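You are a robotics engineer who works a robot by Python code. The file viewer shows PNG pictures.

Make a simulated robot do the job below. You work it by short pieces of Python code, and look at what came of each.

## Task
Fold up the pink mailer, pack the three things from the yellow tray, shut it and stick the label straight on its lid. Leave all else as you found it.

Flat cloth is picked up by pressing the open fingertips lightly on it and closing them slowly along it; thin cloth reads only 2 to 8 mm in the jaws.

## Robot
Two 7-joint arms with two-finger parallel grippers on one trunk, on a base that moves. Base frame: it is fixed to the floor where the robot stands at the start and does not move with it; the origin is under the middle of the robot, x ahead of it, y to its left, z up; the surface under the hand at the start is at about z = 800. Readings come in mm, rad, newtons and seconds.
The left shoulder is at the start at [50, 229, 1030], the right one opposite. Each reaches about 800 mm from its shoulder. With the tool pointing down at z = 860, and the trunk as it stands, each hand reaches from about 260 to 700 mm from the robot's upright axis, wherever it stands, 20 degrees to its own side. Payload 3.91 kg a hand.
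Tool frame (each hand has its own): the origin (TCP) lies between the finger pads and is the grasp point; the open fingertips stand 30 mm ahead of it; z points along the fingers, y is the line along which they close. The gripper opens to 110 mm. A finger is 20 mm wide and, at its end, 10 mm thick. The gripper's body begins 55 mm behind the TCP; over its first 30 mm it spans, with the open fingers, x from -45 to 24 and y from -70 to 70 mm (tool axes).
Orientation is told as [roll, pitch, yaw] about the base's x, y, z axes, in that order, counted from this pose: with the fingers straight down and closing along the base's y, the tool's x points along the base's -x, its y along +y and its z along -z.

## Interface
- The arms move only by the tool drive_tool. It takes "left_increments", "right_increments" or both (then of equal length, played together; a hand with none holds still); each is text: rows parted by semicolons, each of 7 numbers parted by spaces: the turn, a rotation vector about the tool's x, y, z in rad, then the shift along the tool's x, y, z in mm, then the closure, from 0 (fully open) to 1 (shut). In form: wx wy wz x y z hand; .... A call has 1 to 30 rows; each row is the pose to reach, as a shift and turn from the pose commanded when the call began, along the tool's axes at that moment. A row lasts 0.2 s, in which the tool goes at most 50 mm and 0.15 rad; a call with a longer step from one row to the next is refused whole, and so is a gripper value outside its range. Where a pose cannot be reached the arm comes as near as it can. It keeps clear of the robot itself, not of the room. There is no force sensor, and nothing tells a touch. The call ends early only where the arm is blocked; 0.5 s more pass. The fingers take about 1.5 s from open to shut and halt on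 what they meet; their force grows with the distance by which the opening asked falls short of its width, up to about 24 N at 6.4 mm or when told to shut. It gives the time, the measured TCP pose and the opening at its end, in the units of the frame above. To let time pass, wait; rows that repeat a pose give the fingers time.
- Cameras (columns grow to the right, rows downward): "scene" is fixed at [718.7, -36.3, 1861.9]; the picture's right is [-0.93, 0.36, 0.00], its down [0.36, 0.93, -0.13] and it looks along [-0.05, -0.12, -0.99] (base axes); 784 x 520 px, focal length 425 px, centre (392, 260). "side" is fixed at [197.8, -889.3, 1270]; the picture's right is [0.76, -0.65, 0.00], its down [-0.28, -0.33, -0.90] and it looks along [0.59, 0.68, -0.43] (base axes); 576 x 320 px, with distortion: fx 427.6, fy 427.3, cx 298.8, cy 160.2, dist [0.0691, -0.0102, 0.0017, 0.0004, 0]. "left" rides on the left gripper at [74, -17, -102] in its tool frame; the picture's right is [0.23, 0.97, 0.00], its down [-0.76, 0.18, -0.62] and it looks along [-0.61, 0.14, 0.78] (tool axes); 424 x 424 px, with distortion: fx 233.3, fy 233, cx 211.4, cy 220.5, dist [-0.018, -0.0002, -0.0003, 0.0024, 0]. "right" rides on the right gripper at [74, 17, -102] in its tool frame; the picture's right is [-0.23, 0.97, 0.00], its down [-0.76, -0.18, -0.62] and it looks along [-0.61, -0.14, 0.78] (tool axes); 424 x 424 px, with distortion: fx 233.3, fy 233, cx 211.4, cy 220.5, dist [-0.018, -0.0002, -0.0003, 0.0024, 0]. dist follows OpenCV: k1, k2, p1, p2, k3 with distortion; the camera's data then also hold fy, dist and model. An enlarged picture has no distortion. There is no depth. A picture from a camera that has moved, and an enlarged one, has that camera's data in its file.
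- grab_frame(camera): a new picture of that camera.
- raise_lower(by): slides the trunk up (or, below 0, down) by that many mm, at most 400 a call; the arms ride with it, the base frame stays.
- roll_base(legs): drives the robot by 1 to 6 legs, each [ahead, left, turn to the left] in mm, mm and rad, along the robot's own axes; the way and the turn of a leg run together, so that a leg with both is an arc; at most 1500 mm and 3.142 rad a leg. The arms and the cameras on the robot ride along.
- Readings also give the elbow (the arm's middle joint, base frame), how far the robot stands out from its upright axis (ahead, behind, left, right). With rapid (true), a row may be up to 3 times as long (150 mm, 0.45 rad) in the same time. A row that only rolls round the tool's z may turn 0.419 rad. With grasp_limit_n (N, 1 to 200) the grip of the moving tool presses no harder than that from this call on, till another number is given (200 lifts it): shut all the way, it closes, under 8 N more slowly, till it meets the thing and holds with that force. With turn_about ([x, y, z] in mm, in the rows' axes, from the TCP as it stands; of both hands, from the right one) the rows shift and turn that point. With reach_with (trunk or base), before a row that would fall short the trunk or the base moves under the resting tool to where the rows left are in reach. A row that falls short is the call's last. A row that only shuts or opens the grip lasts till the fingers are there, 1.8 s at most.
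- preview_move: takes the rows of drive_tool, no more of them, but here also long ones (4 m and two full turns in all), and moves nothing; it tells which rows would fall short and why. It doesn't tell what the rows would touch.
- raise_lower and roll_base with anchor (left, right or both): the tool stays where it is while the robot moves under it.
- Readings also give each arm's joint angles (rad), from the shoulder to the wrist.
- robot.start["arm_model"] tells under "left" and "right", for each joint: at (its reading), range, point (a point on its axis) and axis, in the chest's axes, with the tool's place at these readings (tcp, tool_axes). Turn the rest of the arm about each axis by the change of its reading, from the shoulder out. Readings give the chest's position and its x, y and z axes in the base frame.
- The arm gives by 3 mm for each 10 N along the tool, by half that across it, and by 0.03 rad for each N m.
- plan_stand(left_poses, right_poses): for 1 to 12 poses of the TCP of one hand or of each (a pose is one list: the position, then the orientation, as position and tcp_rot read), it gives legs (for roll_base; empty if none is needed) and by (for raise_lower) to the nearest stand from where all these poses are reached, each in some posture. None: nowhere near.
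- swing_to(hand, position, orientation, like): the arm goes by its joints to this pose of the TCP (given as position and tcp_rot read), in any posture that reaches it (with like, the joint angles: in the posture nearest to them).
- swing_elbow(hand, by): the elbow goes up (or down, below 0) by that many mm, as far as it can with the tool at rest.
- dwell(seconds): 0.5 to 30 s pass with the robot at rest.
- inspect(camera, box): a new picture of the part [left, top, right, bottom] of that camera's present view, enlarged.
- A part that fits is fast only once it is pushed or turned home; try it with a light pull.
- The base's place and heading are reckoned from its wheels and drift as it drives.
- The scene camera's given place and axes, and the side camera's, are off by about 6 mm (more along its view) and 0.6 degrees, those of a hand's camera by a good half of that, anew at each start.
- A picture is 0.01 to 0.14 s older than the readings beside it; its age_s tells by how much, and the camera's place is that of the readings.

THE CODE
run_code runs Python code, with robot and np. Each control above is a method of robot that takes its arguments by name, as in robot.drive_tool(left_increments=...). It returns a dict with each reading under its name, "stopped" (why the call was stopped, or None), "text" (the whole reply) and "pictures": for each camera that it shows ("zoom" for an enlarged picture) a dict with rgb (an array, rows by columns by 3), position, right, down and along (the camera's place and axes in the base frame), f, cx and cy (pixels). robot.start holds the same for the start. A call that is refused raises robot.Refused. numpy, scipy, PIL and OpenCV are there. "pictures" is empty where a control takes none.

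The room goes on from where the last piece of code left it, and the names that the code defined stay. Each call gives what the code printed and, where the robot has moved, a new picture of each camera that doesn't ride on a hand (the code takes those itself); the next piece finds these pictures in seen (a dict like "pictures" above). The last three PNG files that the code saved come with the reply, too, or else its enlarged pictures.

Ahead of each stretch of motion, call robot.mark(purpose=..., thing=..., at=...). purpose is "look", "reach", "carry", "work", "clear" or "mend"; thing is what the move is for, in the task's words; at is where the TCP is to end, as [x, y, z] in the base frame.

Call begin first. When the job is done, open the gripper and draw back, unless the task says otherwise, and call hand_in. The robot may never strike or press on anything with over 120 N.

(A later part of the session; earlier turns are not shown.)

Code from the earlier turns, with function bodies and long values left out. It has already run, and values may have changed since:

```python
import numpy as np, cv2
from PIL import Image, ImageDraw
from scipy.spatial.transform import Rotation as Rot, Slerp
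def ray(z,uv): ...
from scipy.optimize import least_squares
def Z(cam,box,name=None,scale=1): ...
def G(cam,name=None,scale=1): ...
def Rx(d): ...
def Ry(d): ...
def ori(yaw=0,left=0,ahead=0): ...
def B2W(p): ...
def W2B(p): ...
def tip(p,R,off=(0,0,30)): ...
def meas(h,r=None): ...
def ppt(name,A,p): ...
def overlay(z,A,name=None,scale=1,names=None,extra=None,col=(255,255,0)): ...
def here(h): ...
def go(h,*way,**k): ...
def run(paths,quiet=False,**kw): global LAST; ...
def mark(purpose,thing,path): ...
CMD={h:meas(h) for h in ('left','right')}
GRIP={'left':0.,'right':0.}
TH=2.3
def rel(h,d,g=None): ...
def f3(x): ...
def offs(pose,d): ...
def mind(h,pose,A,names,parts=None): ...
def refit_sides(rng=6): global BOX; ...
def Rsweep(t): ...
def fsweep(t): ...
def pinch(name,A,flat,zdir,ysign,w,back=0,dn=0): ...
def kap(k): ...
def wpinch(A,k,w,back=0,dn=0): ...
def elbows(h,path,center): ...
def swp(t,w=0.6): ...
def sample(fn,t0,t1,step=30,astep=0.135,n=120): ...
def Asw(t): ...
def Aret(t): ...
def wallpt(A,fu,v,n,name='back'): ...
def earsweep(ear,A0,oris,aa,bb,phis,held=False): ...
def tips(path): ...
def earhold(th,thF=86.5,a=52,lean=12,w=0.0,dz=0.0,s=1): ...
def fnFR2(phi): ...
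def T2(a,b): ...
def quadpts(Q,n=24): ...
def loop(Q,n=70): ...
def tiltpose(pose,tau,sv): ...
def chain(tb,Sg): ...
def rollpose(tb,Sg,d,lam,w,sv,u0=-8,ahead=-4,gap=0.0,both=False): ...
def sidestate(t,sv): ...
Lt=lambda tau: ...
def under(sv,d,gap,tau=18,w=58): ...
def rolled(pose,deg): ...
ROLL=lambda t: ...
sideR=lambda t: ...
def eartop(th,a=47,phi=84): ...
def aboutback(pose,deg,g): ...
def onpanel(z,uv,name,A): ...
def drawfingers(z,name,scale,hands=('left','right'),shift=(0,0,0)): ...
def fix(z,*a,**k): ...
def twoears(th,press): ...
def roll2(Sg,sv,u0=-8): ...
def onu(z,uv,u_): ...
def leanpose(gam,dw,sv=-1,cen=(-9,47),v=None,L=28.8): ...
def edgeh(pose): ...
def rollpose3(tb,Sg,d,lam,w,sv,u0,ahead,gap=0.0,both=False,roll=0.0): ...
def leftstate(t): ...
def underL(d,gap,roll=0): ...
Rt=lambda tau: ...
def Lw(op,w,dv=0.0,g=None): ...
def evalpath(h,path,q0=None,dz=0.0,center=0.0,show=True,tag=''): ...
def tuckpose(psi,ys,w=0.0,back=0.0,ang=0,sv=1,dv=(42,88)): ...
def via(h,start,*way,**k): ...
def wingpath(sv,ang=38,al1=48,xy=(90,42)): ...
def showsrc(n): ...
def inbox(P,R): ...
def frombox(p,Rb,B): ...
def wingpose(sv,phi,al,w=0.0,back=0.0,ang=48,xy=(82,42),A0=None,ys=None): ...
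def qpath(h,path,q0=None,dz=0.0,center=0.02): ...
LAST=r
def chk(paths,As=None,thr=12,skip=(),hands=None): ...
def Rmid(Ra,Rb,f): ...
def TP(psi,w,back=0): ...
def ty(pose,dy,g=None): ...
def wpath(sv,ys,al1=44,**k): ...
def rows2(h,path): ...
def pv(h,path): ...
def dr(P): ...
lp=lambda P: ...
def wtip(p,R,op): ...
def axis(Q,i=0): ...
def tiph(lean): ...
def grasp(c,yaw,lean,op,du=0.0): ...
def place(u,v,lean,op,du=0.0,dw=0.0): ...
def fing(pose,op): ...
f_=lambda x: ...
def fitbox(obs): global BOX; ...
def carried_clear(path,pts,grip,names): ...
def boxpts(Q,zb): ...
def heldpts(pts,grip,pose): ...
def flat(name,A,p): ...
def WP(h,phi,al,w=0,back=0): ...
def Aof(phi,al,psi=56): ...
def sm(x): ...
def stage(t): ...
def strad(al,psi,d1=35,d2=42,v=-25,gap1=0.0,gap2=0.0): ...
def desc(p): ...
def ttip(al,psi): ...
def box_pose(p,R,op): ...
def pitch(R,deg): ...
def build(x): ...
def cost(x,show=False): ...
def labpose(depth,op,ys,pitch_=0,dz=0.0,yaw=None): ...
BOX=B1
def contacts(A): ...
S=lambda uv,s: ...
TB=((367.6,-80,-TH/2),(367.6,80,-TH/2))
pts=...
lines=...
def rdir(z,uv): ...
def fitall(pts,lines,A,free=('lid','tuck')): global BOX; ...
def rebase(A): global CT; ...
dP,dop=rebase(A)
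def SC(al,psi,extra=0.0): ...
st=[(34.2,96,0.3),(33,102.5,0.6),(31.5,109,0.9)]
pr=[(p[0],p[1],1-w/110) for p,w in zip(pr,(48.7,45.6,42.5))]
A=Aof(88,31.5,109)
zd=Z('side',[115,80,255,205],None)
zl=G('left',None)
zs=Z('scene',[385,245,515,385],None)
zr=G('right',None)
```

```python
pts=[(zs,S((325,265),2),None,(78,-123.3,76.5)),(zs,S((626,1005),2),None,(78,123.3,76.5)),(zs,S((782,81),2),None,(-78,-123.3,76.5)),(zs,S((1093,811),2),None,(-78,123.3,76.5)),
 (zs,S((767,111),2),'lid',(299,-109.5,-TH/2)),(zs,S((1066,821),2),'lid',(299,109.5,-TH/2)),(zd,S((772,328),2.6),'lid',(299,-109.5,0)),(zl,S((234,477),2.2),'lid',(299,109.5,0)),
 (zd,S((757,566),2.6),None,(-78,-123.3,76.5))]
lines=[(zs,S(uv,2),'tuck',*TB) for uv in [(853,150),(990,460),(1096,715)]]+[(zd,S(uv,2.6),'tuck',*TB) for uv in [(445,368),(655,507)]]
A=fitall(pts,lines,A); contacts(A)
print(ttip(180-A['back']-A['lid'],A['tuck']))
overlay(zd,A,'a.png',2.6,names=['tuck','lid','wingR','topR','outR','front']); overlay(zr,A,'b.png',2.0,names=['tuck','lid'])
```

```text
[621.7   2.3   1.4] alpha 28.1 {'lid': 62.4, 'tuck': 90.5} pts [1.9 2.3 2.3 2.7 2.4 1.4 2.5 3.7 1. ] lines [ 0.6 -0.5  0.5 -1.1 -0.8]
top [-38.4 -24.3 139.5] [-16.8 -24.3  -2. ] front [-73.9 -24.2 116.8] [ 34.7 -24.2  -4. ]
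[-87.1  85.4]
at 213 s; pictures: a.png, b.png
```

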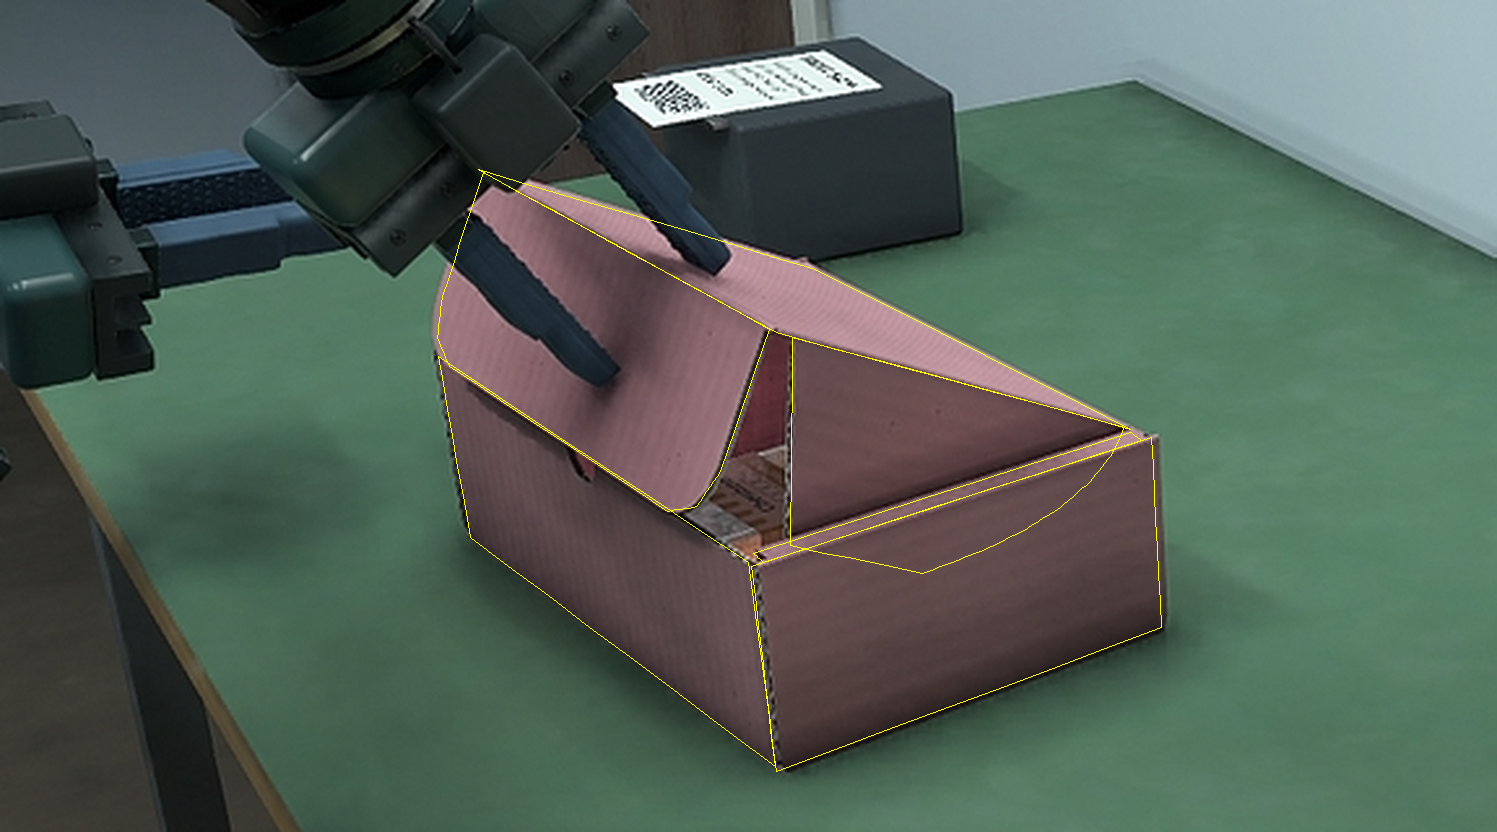

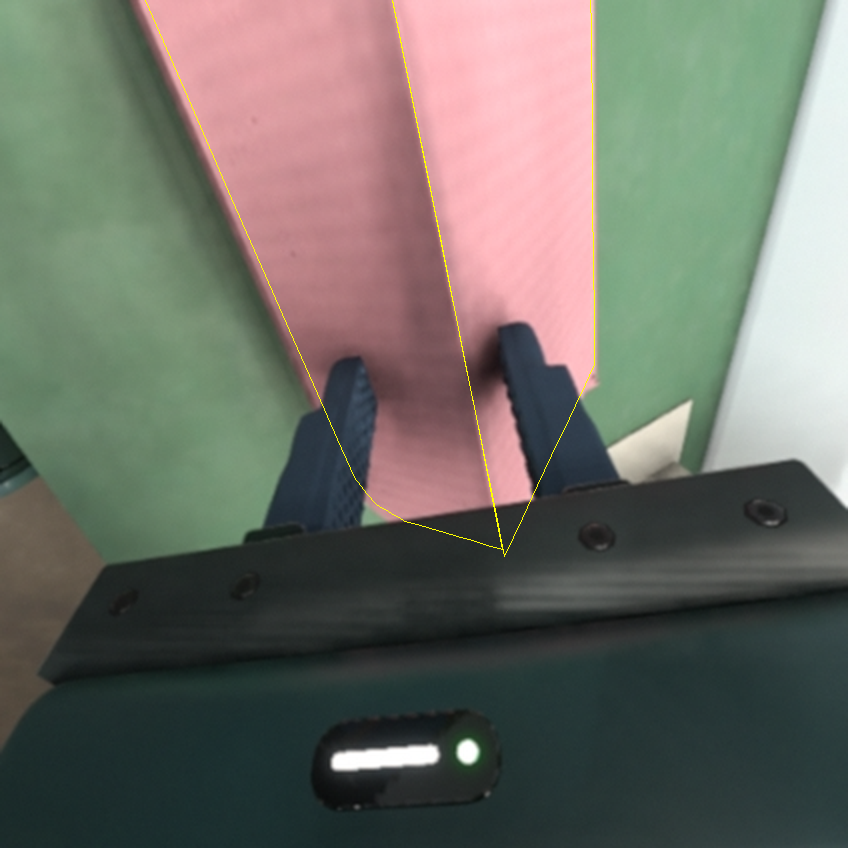

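```python
Acur=dict(A)
Rb_=Rx(-14)@Ry(-8)@ori(-90,0,0); print(Rb_.round(2))
def stopL(du,v=-14,w=54):
    """near finger's outer face du behind the back wall's top edge"""
    z=Rb_[:,2]; y=Rb_[:,1]; t=np.array([0,v,w],float); s=(76.0-w)/(-z[2]); c=t-z*s-y*10.0
    t[0]+=78.0+du-c[0]; return (*tip(t,Rb_),1.0)
sp=stopL(7); tips([here('left'),sp])
lc=here('left')
m1=box_pose((10,172,132),Rmid(lc[1],sp[1],0.5),10)
m2=box_pose((88,72,112),Rmid(lc[1],sp[1],0.9),0)
m3=offs(sp,(4,14,32))
way=[m1,m2,m3,sp]
pl=go('left',*way,step=42,astep=0.135); print(len(pl)); tips(pl)
dense=go('left',*way,step=10,astep=0.04)
chk({'left':dense},[Acur]*len(dense),thr=30)
chk({'left':[stopL(0),stopL(-12)]},[Acur]*2,thr=30)
print(mind('left',stopL(0),Aof(88,31,109),['lid'],['body']),mind('left',stopL(0),Acur,['lid','back'],['fing']))
pv('left',pl+[stopL(-12)])
```

```text
[[-0.    0.99  0.14]
 [ 0.97  0.03 -0.24]
 [-0.24  0.14 -0.96]]
[[-74, 205, 116], [98, -14, 54]]
16
[[-66, 203, 120], [-56, 200, 124], [-45, 197, 128], [-33, 192, 131], [-21, 186, 133], [-7, 180, 134], [7, 174, 132], [22, 164, 130], [40, 148, 126], [58, 127, 122], [73, 104, 118], [85, 80, 114], [94, 51, 108], [101, 17, 96], [102, -4, 81], [98, -14, 54]]
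reach {'left': (np.float64(0.11), 'j4', 7)}
{'left fing back': (1.7, 53), 'left fing lid': (1.7, 53), 'left fing wingL': (22.5, 34), 'left body lid': (14.8, 53)}
reach {'left': (np.float64(0.54), 'j2', 0)}
{'left fing back': (-1.0, 1), 'left fing lid': (-1.1, 0), 'left body lid': (5.8, 1)}
7.784540348108784 -1.0690818914067644
every row is in reach
at 213 s; pictures: scene, side
```

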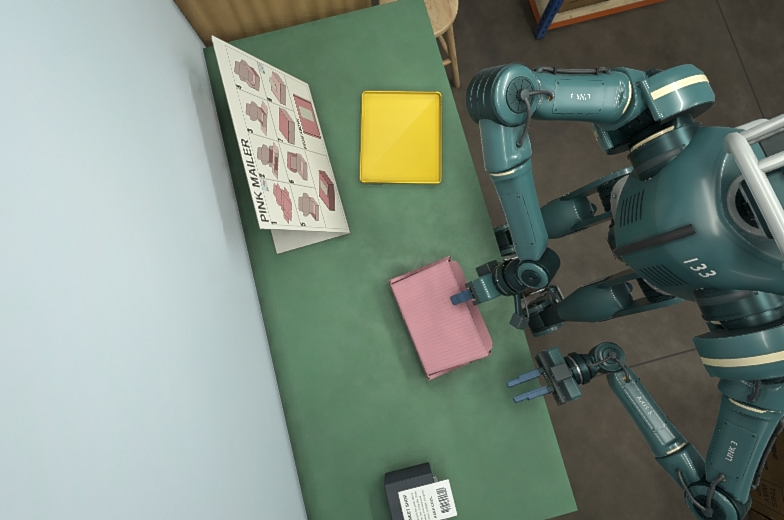

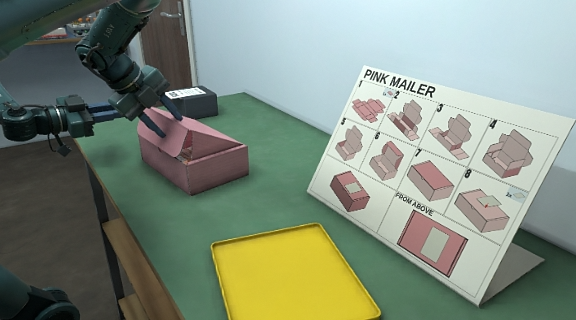

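```python
Rb_=Rx(-12)@Ry(-3)@ori(-90,0,0)
sp=stopL(6,w=58)
m1=box_pose((14,172,128),Rmid(lc[1],sp[1],0.48),10)
m2=box_pose((90,72,112),Rmid(lc[1],sp[1],0.9),0)
m3=offs(sp,(5,12,28))
way=[m1,m2,m3,sp]
pl=go('left',*way,step=42,astep=0.135); print(len(pl)); tips(pl)
dense=go('left',*way,step=10,astep=0.04)
chk({'left':dense},[Acur]*len(dense),thr=30)
print(mind('left',stopL(0,w=58),Aof(88,31,109),['lid'],['body']))
pv('left',pl+[stopL(-12,w=58)])
mark('mend','pink mailer',pl)
run({'left':pl})
zd=Z('side',[115,60,275,205],None); overlay(zd,Acur,'a.png',2.6,names=['tuck','lid','wingR','topR','outR','front'])
zl=G('left',None); overlay(zl,Acur,'b.png',2.2,names=['lid','back'])
```

```text
16
[[-64, 203, 119], [-53, 200, 123], [-41, 196, 126], [-28, 191, 128], [-15, 186, 130], [-1, 179, 130], [13, 172, 128], [29, 163, 125], [45, 148, 123], [62, 128, 120], [76, 107, 117], [86, 84, 114], [93, 57, 110], [99, 21, 99], [100, -4, 84], [95, -14, 58]]
reach {'left': (np.float64(0.12), 'j4', 8)}
{'left fing back': (4.9, 55), 'left fing lid': (4.8, 55), 'left fing wingL': (23.2, 35), 'left body lid': (26.6, 55)}
19.964418316124007
every row is in reach
t 216.6 chest [120.8, -0.1, 1154.2]
left tip [ 95.  -13.5  57.4] meas-cmd [ 0.1  0.4 -0.6] [0.002 0.004 0.   ] w 0.1 q [1.5, 0.06, -1.75, 0.84, 1.76, -1.2, -0.8]
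right tip [-56.2 -24.6 127.9] meas-cmd [-1.1  0.4  1.8] [0.003 0.    0.002] w 42.2 q [1.99, 0.23, -2.11, 2.07, -2.0, 1.14, 0.38]
at 217 s; pictures: scene, side, a.png, b.png
```

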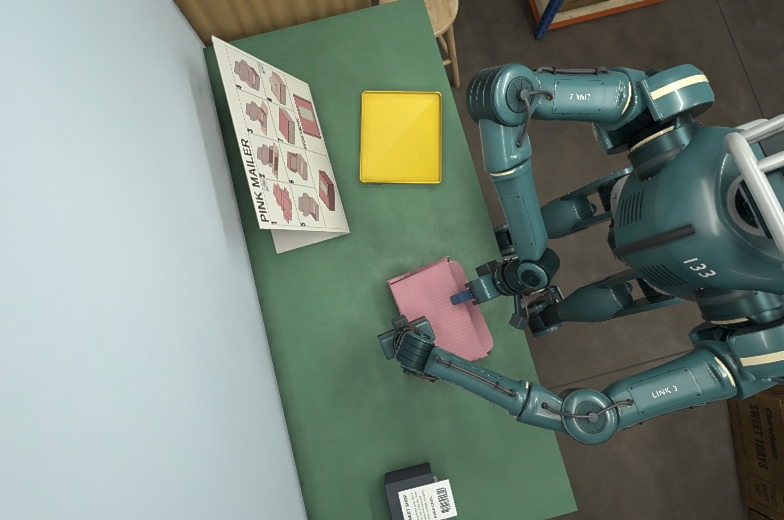

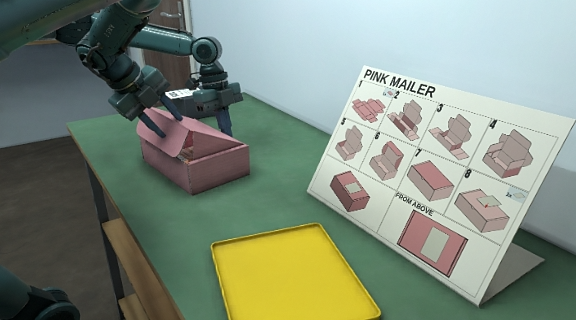

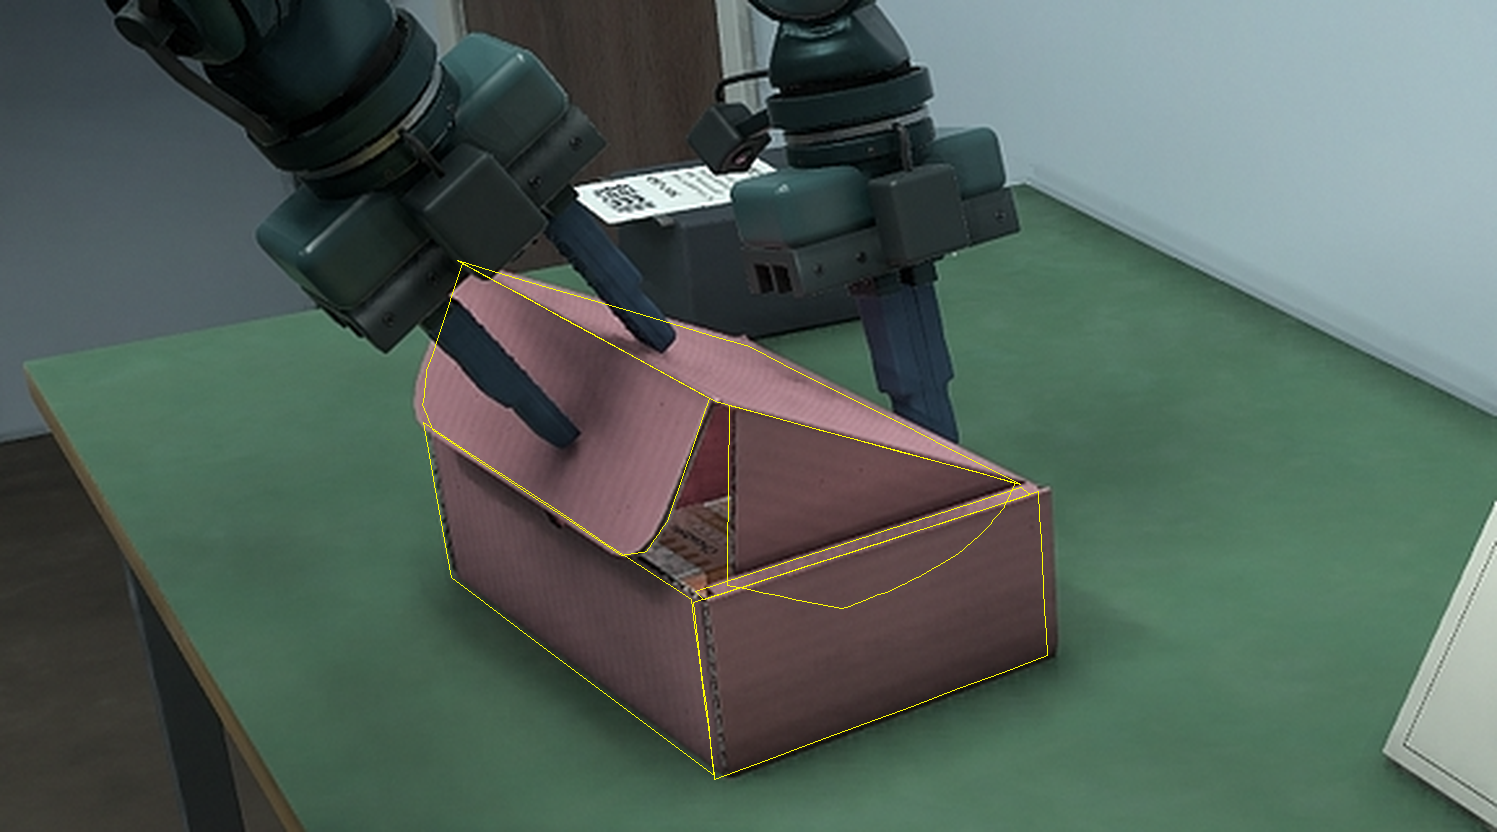

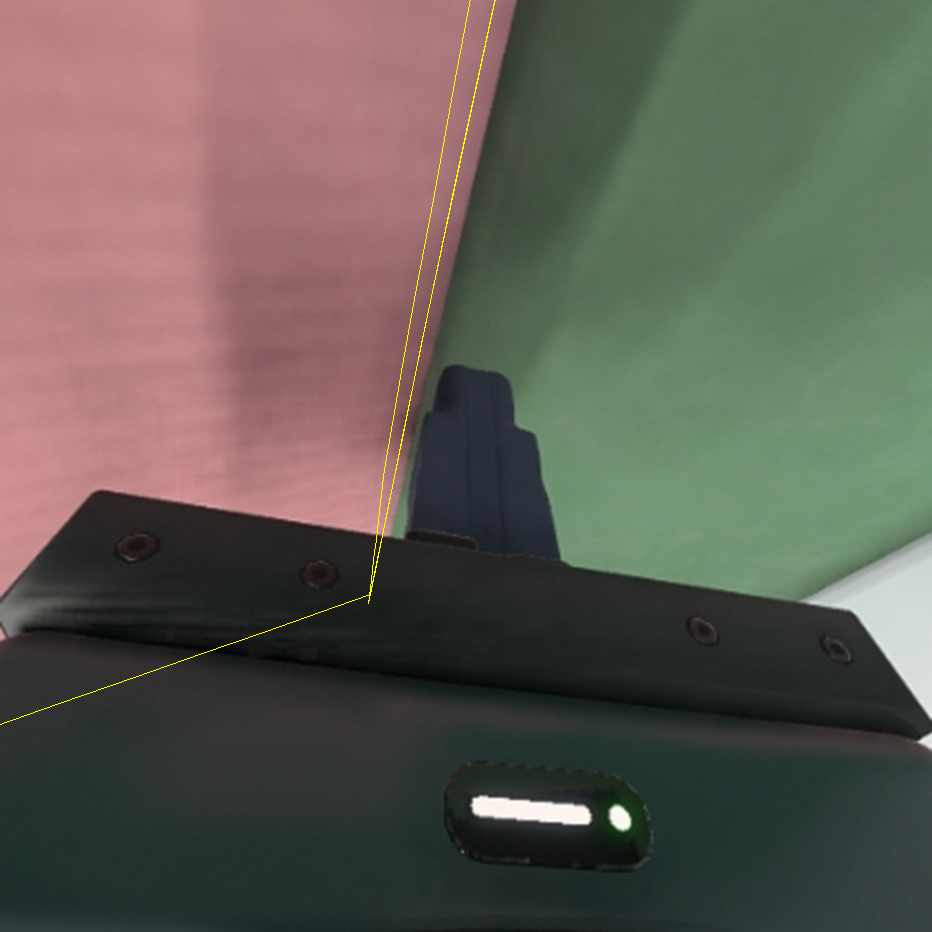

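```python
pl=[rel('left',(-d,0,0)) for d in (4,8.5,13,17.5)]
pr=[rel('right',(0,0,d)) for d in (0.5,1.5,2.5,3)]
mark('work','pink mailer tuck flap',pl)
run({'left':pl,'right':pr})
BOX=[BOX[0]-11.5,BOX[1]-0.3,BOX[2]]
A=Aof(88,31,108)
zd=Z('side',[115,80,255,205],None); overlay(zd,A,'a.png',2.6,names=['tuck','lid','wingR','topR','outR','front'])
zr=G('right',None); overlay(zr,A,'b.png',2.2,names=['tuck','lid','front'])
zs=Z('scene',[385,245,515,385],None); overlay(zs,A,'c.png',2,names=['tuck','lid','front'])
```

```text
t 217.6 chest [121.1, -0.1, 1154.2]
left tip [ 80.4 -11.8  56.8] meas-cmd [ 2.8  2.2 -1.2] [ 0.003 -0.005  0.005] w 0.1 q [1.51, 0.12, -1.76, 0.98, 1.73, -1.18, -0.71]
right tip [-56.8 -24.8 129. ] meas-cmd [-1.5  0.2 -0. ] [0.002 0.005 0.001] w 42.6 q [2.0, 0.24, -2.1, 2.08, -1.99, 1.14, 0.38]
at 218 s; pictures: scene, side, a.png, b.png, c.png
```

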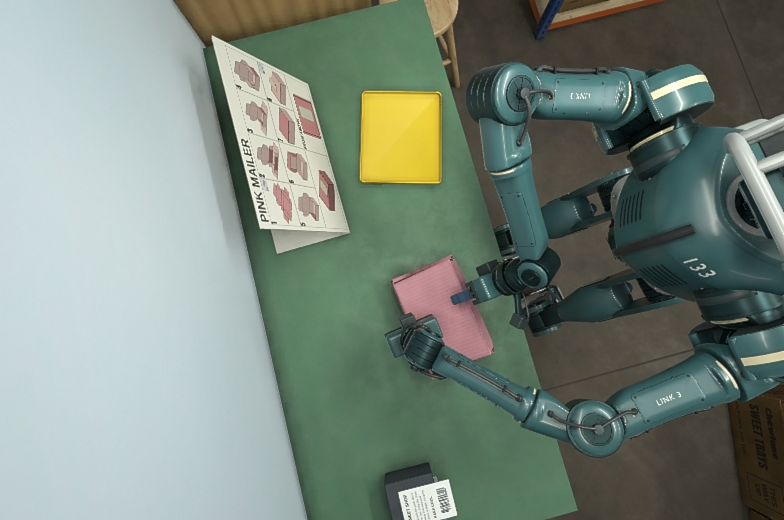

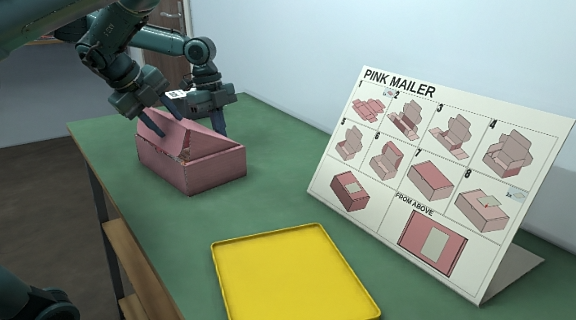

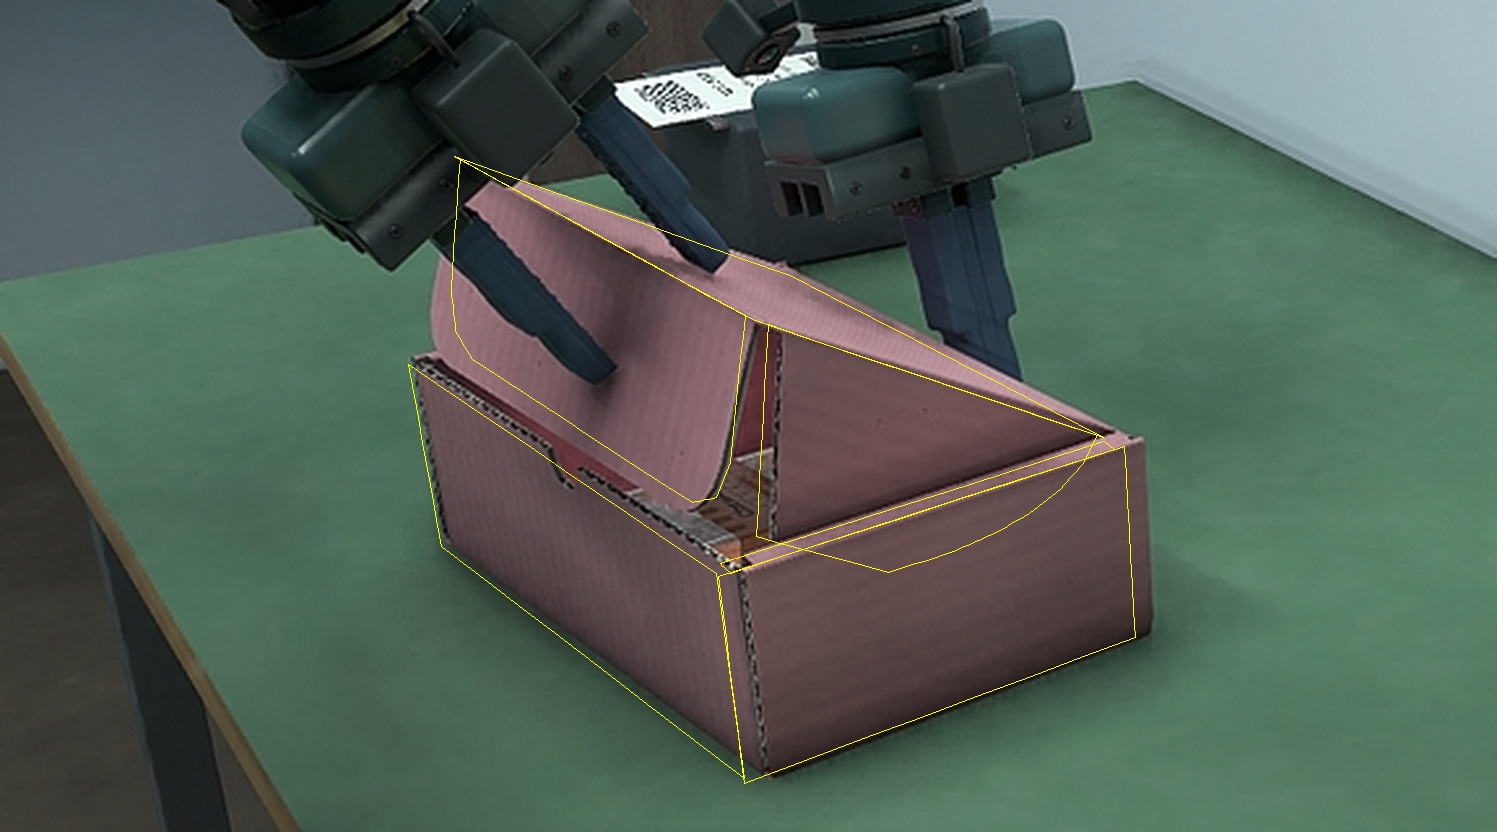

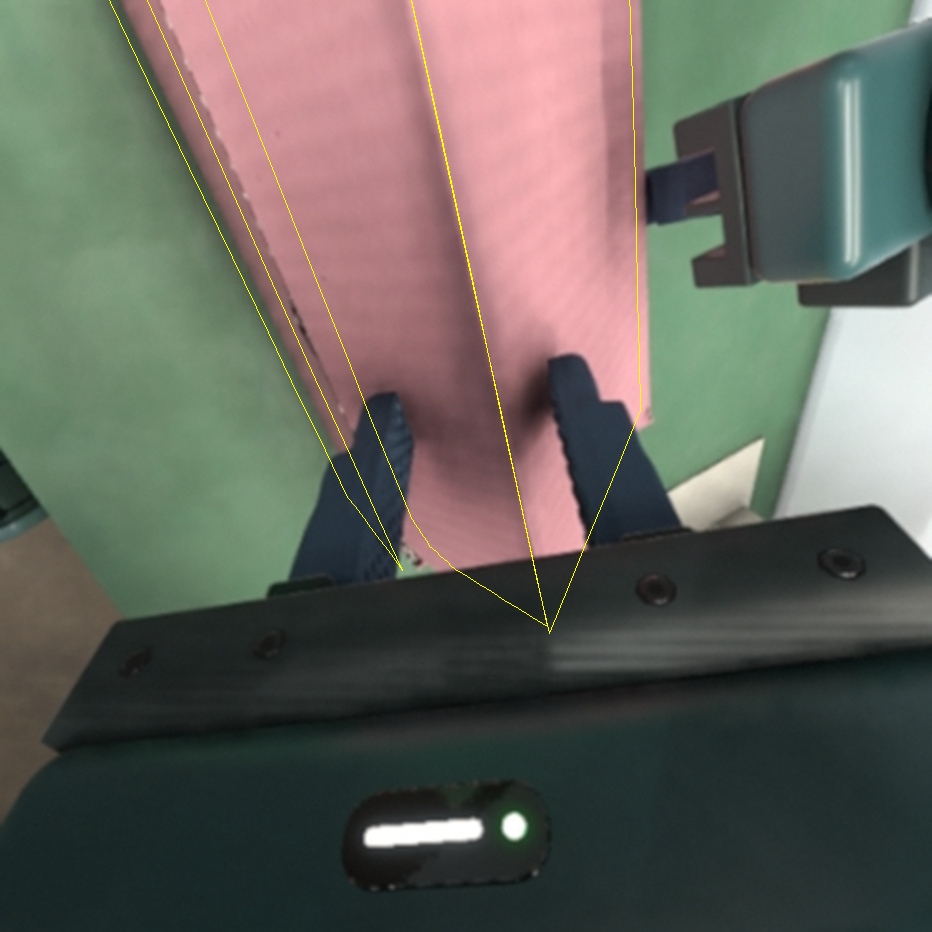

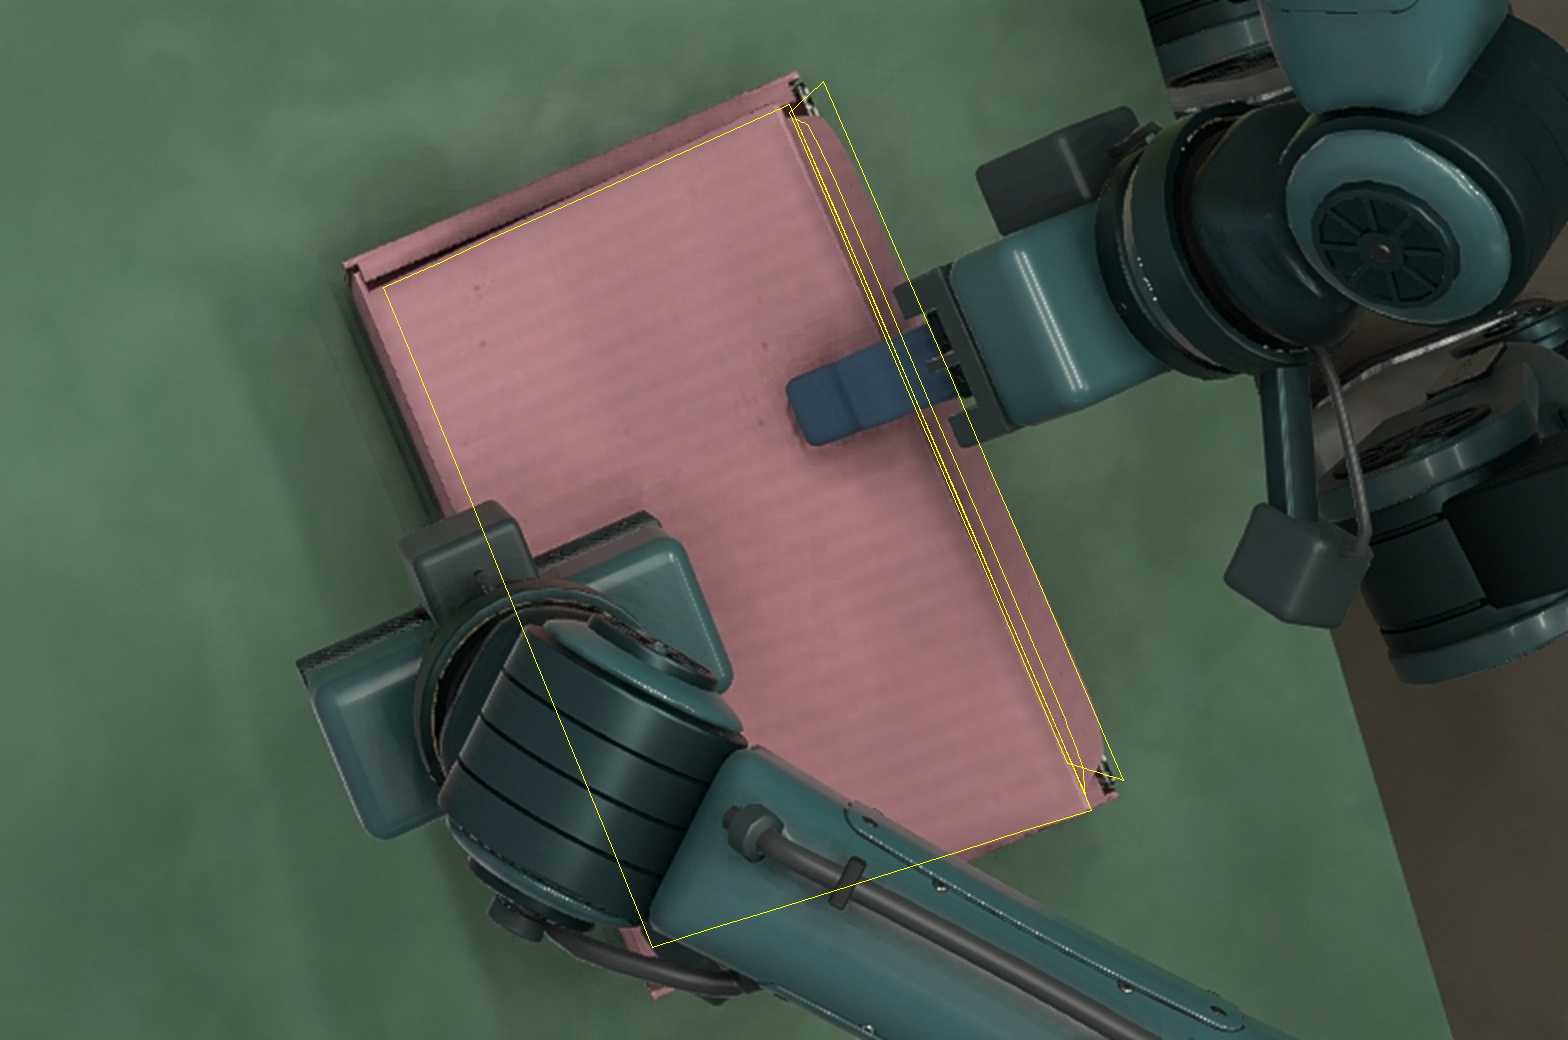

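```python
pts=[(zs,S((342,263),2),None,(78,-123.3,76.5)),(zs,S((655,998),2),None,(78,123.3,76.5)),(zs,S((797,71),2),None,(-78,-123.3,76.5)),(zs,S((1118,796),2),None,(-78,123.3,76.5)),
 (zs,S((780,106),2),'lid',(299,-109.5,-TH/2)),(zs,S((1090,810),2),'lid',(299,109.5,-TH/2)),(zd,S((760,324),2.6),'lid',(299,-109.5,0)),
 (zd,S((741,573),2.6),None,(-78,-123.3,76.5))]
lines=[(zs,S(uv,2),'tuck',*TB) for uv in [(850,158),(975,455),(1099,727)]]+[(zd,S(uv,2.6),'tuck',*TB) for uv in [(445,361),(665,503)]]+[(zr,S(uv,2.2),'tuck',*TB) for uv in [(168,0),(300,305)]]
A=fitall(pts,lines,A); contacts(A)
al=180-A['back']-A['lid']; print(ttip(al,A['tuck']),ttip(al,A['tuck']+8))
overlay(zd,A,'a.png',2.6,names=['tuck','lid','wingR','topR','outR','front'])
z2=Z('side',[165,135,205,175],None); overlay(z2,A,'b.png',2.2,names=['tuck','front'])
```

```text
[615.1   2.4   2. ] alpha 29.3 {'lid': 61.2, 'tuck': 98.6} pts [2.2 1.6 1.8 2.5 2.1 2.1 2.4 0.4] lines [-1.   0.8 -0.3  0.5  0.3  0.2  0. ]
top [-32.3 -24.7 140.4] [-21.7 -24.7  -3. ] front [-68.4 -24.2 117.7] [ 34.3 -24.2  -3.7]
[-78.1  84.7] [-68.9  81.8]
at 218 s; pictures: a.png, b.png
```

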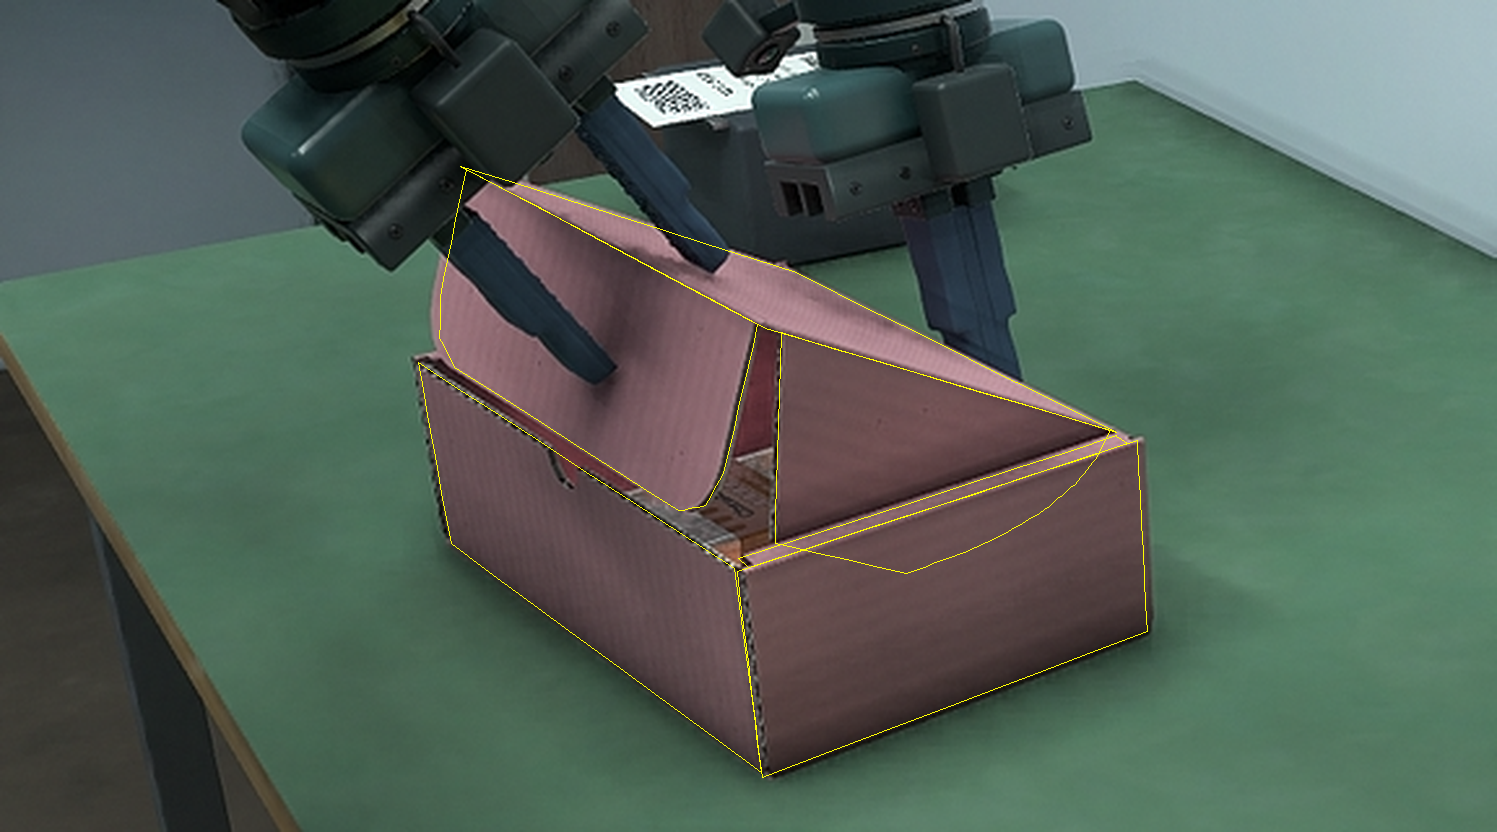

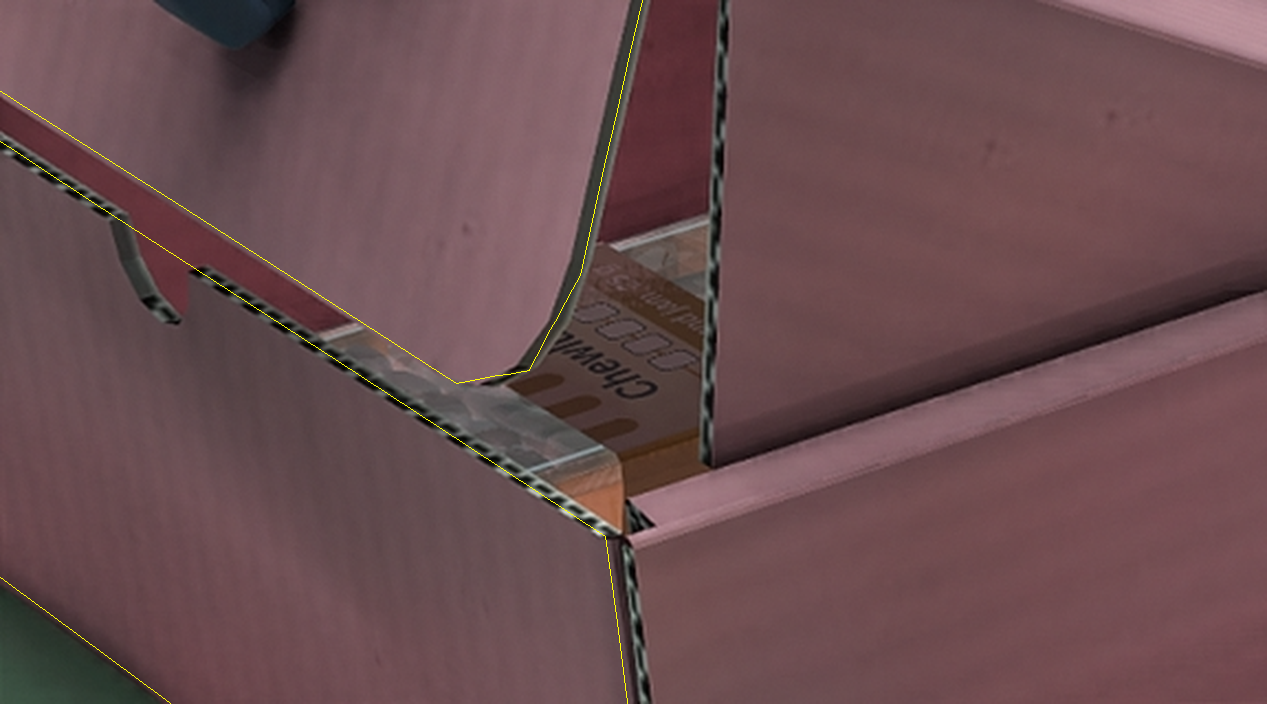

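```python
pl=[rel('left',(-d,0,0)) for d in (4,8)]
mark('work','pink mailer tuck flap',pl)
run({'left':pl})
BOX=[BOX[0]-6.3,BOX[1]-0.2,BOX[2]]
A=Aof(88,30,107)
zd=Z('side',[115,80,255,205],None); overlay(zd,A,'a.png',2.6,names=['tuck','lid','wingR','topR','outR','front'])
zr=G('right',None); overlay(zr,A,'b.png',2.2,names=['tuck','lid','front'])
zs=Z('scene',[385,245,515,385],None); Image.fromarray(zs['rgb']).resize((zs['rgb'].shape[1]*2,zs['rgb'].shape[0]*2),Image.LANCZOS).save('c.png')
```

```text
t 218.3 chest [121.1, -0.1, 1154.2]
left tip [ 78.7 -13.4  58.8] meas-cmd [2.6 1.6 0.8] [ 0.003 -0.003  0.004] w 0.1 q [1.52, 0.14, -1.77, 1.03, 1.72, -1.17, -0.67]
right tip [-50.9 -24.4 129.1] meas-cmd [-1.9  0.2  0.1] [0.002 0.009 0.003] w 42.8 q [2.0, 0.24, -2.1, 2.08, -1.99, 1.14, 0.37]
at 218 s; pictures: scene, side, a.png, b.png, c.png
```

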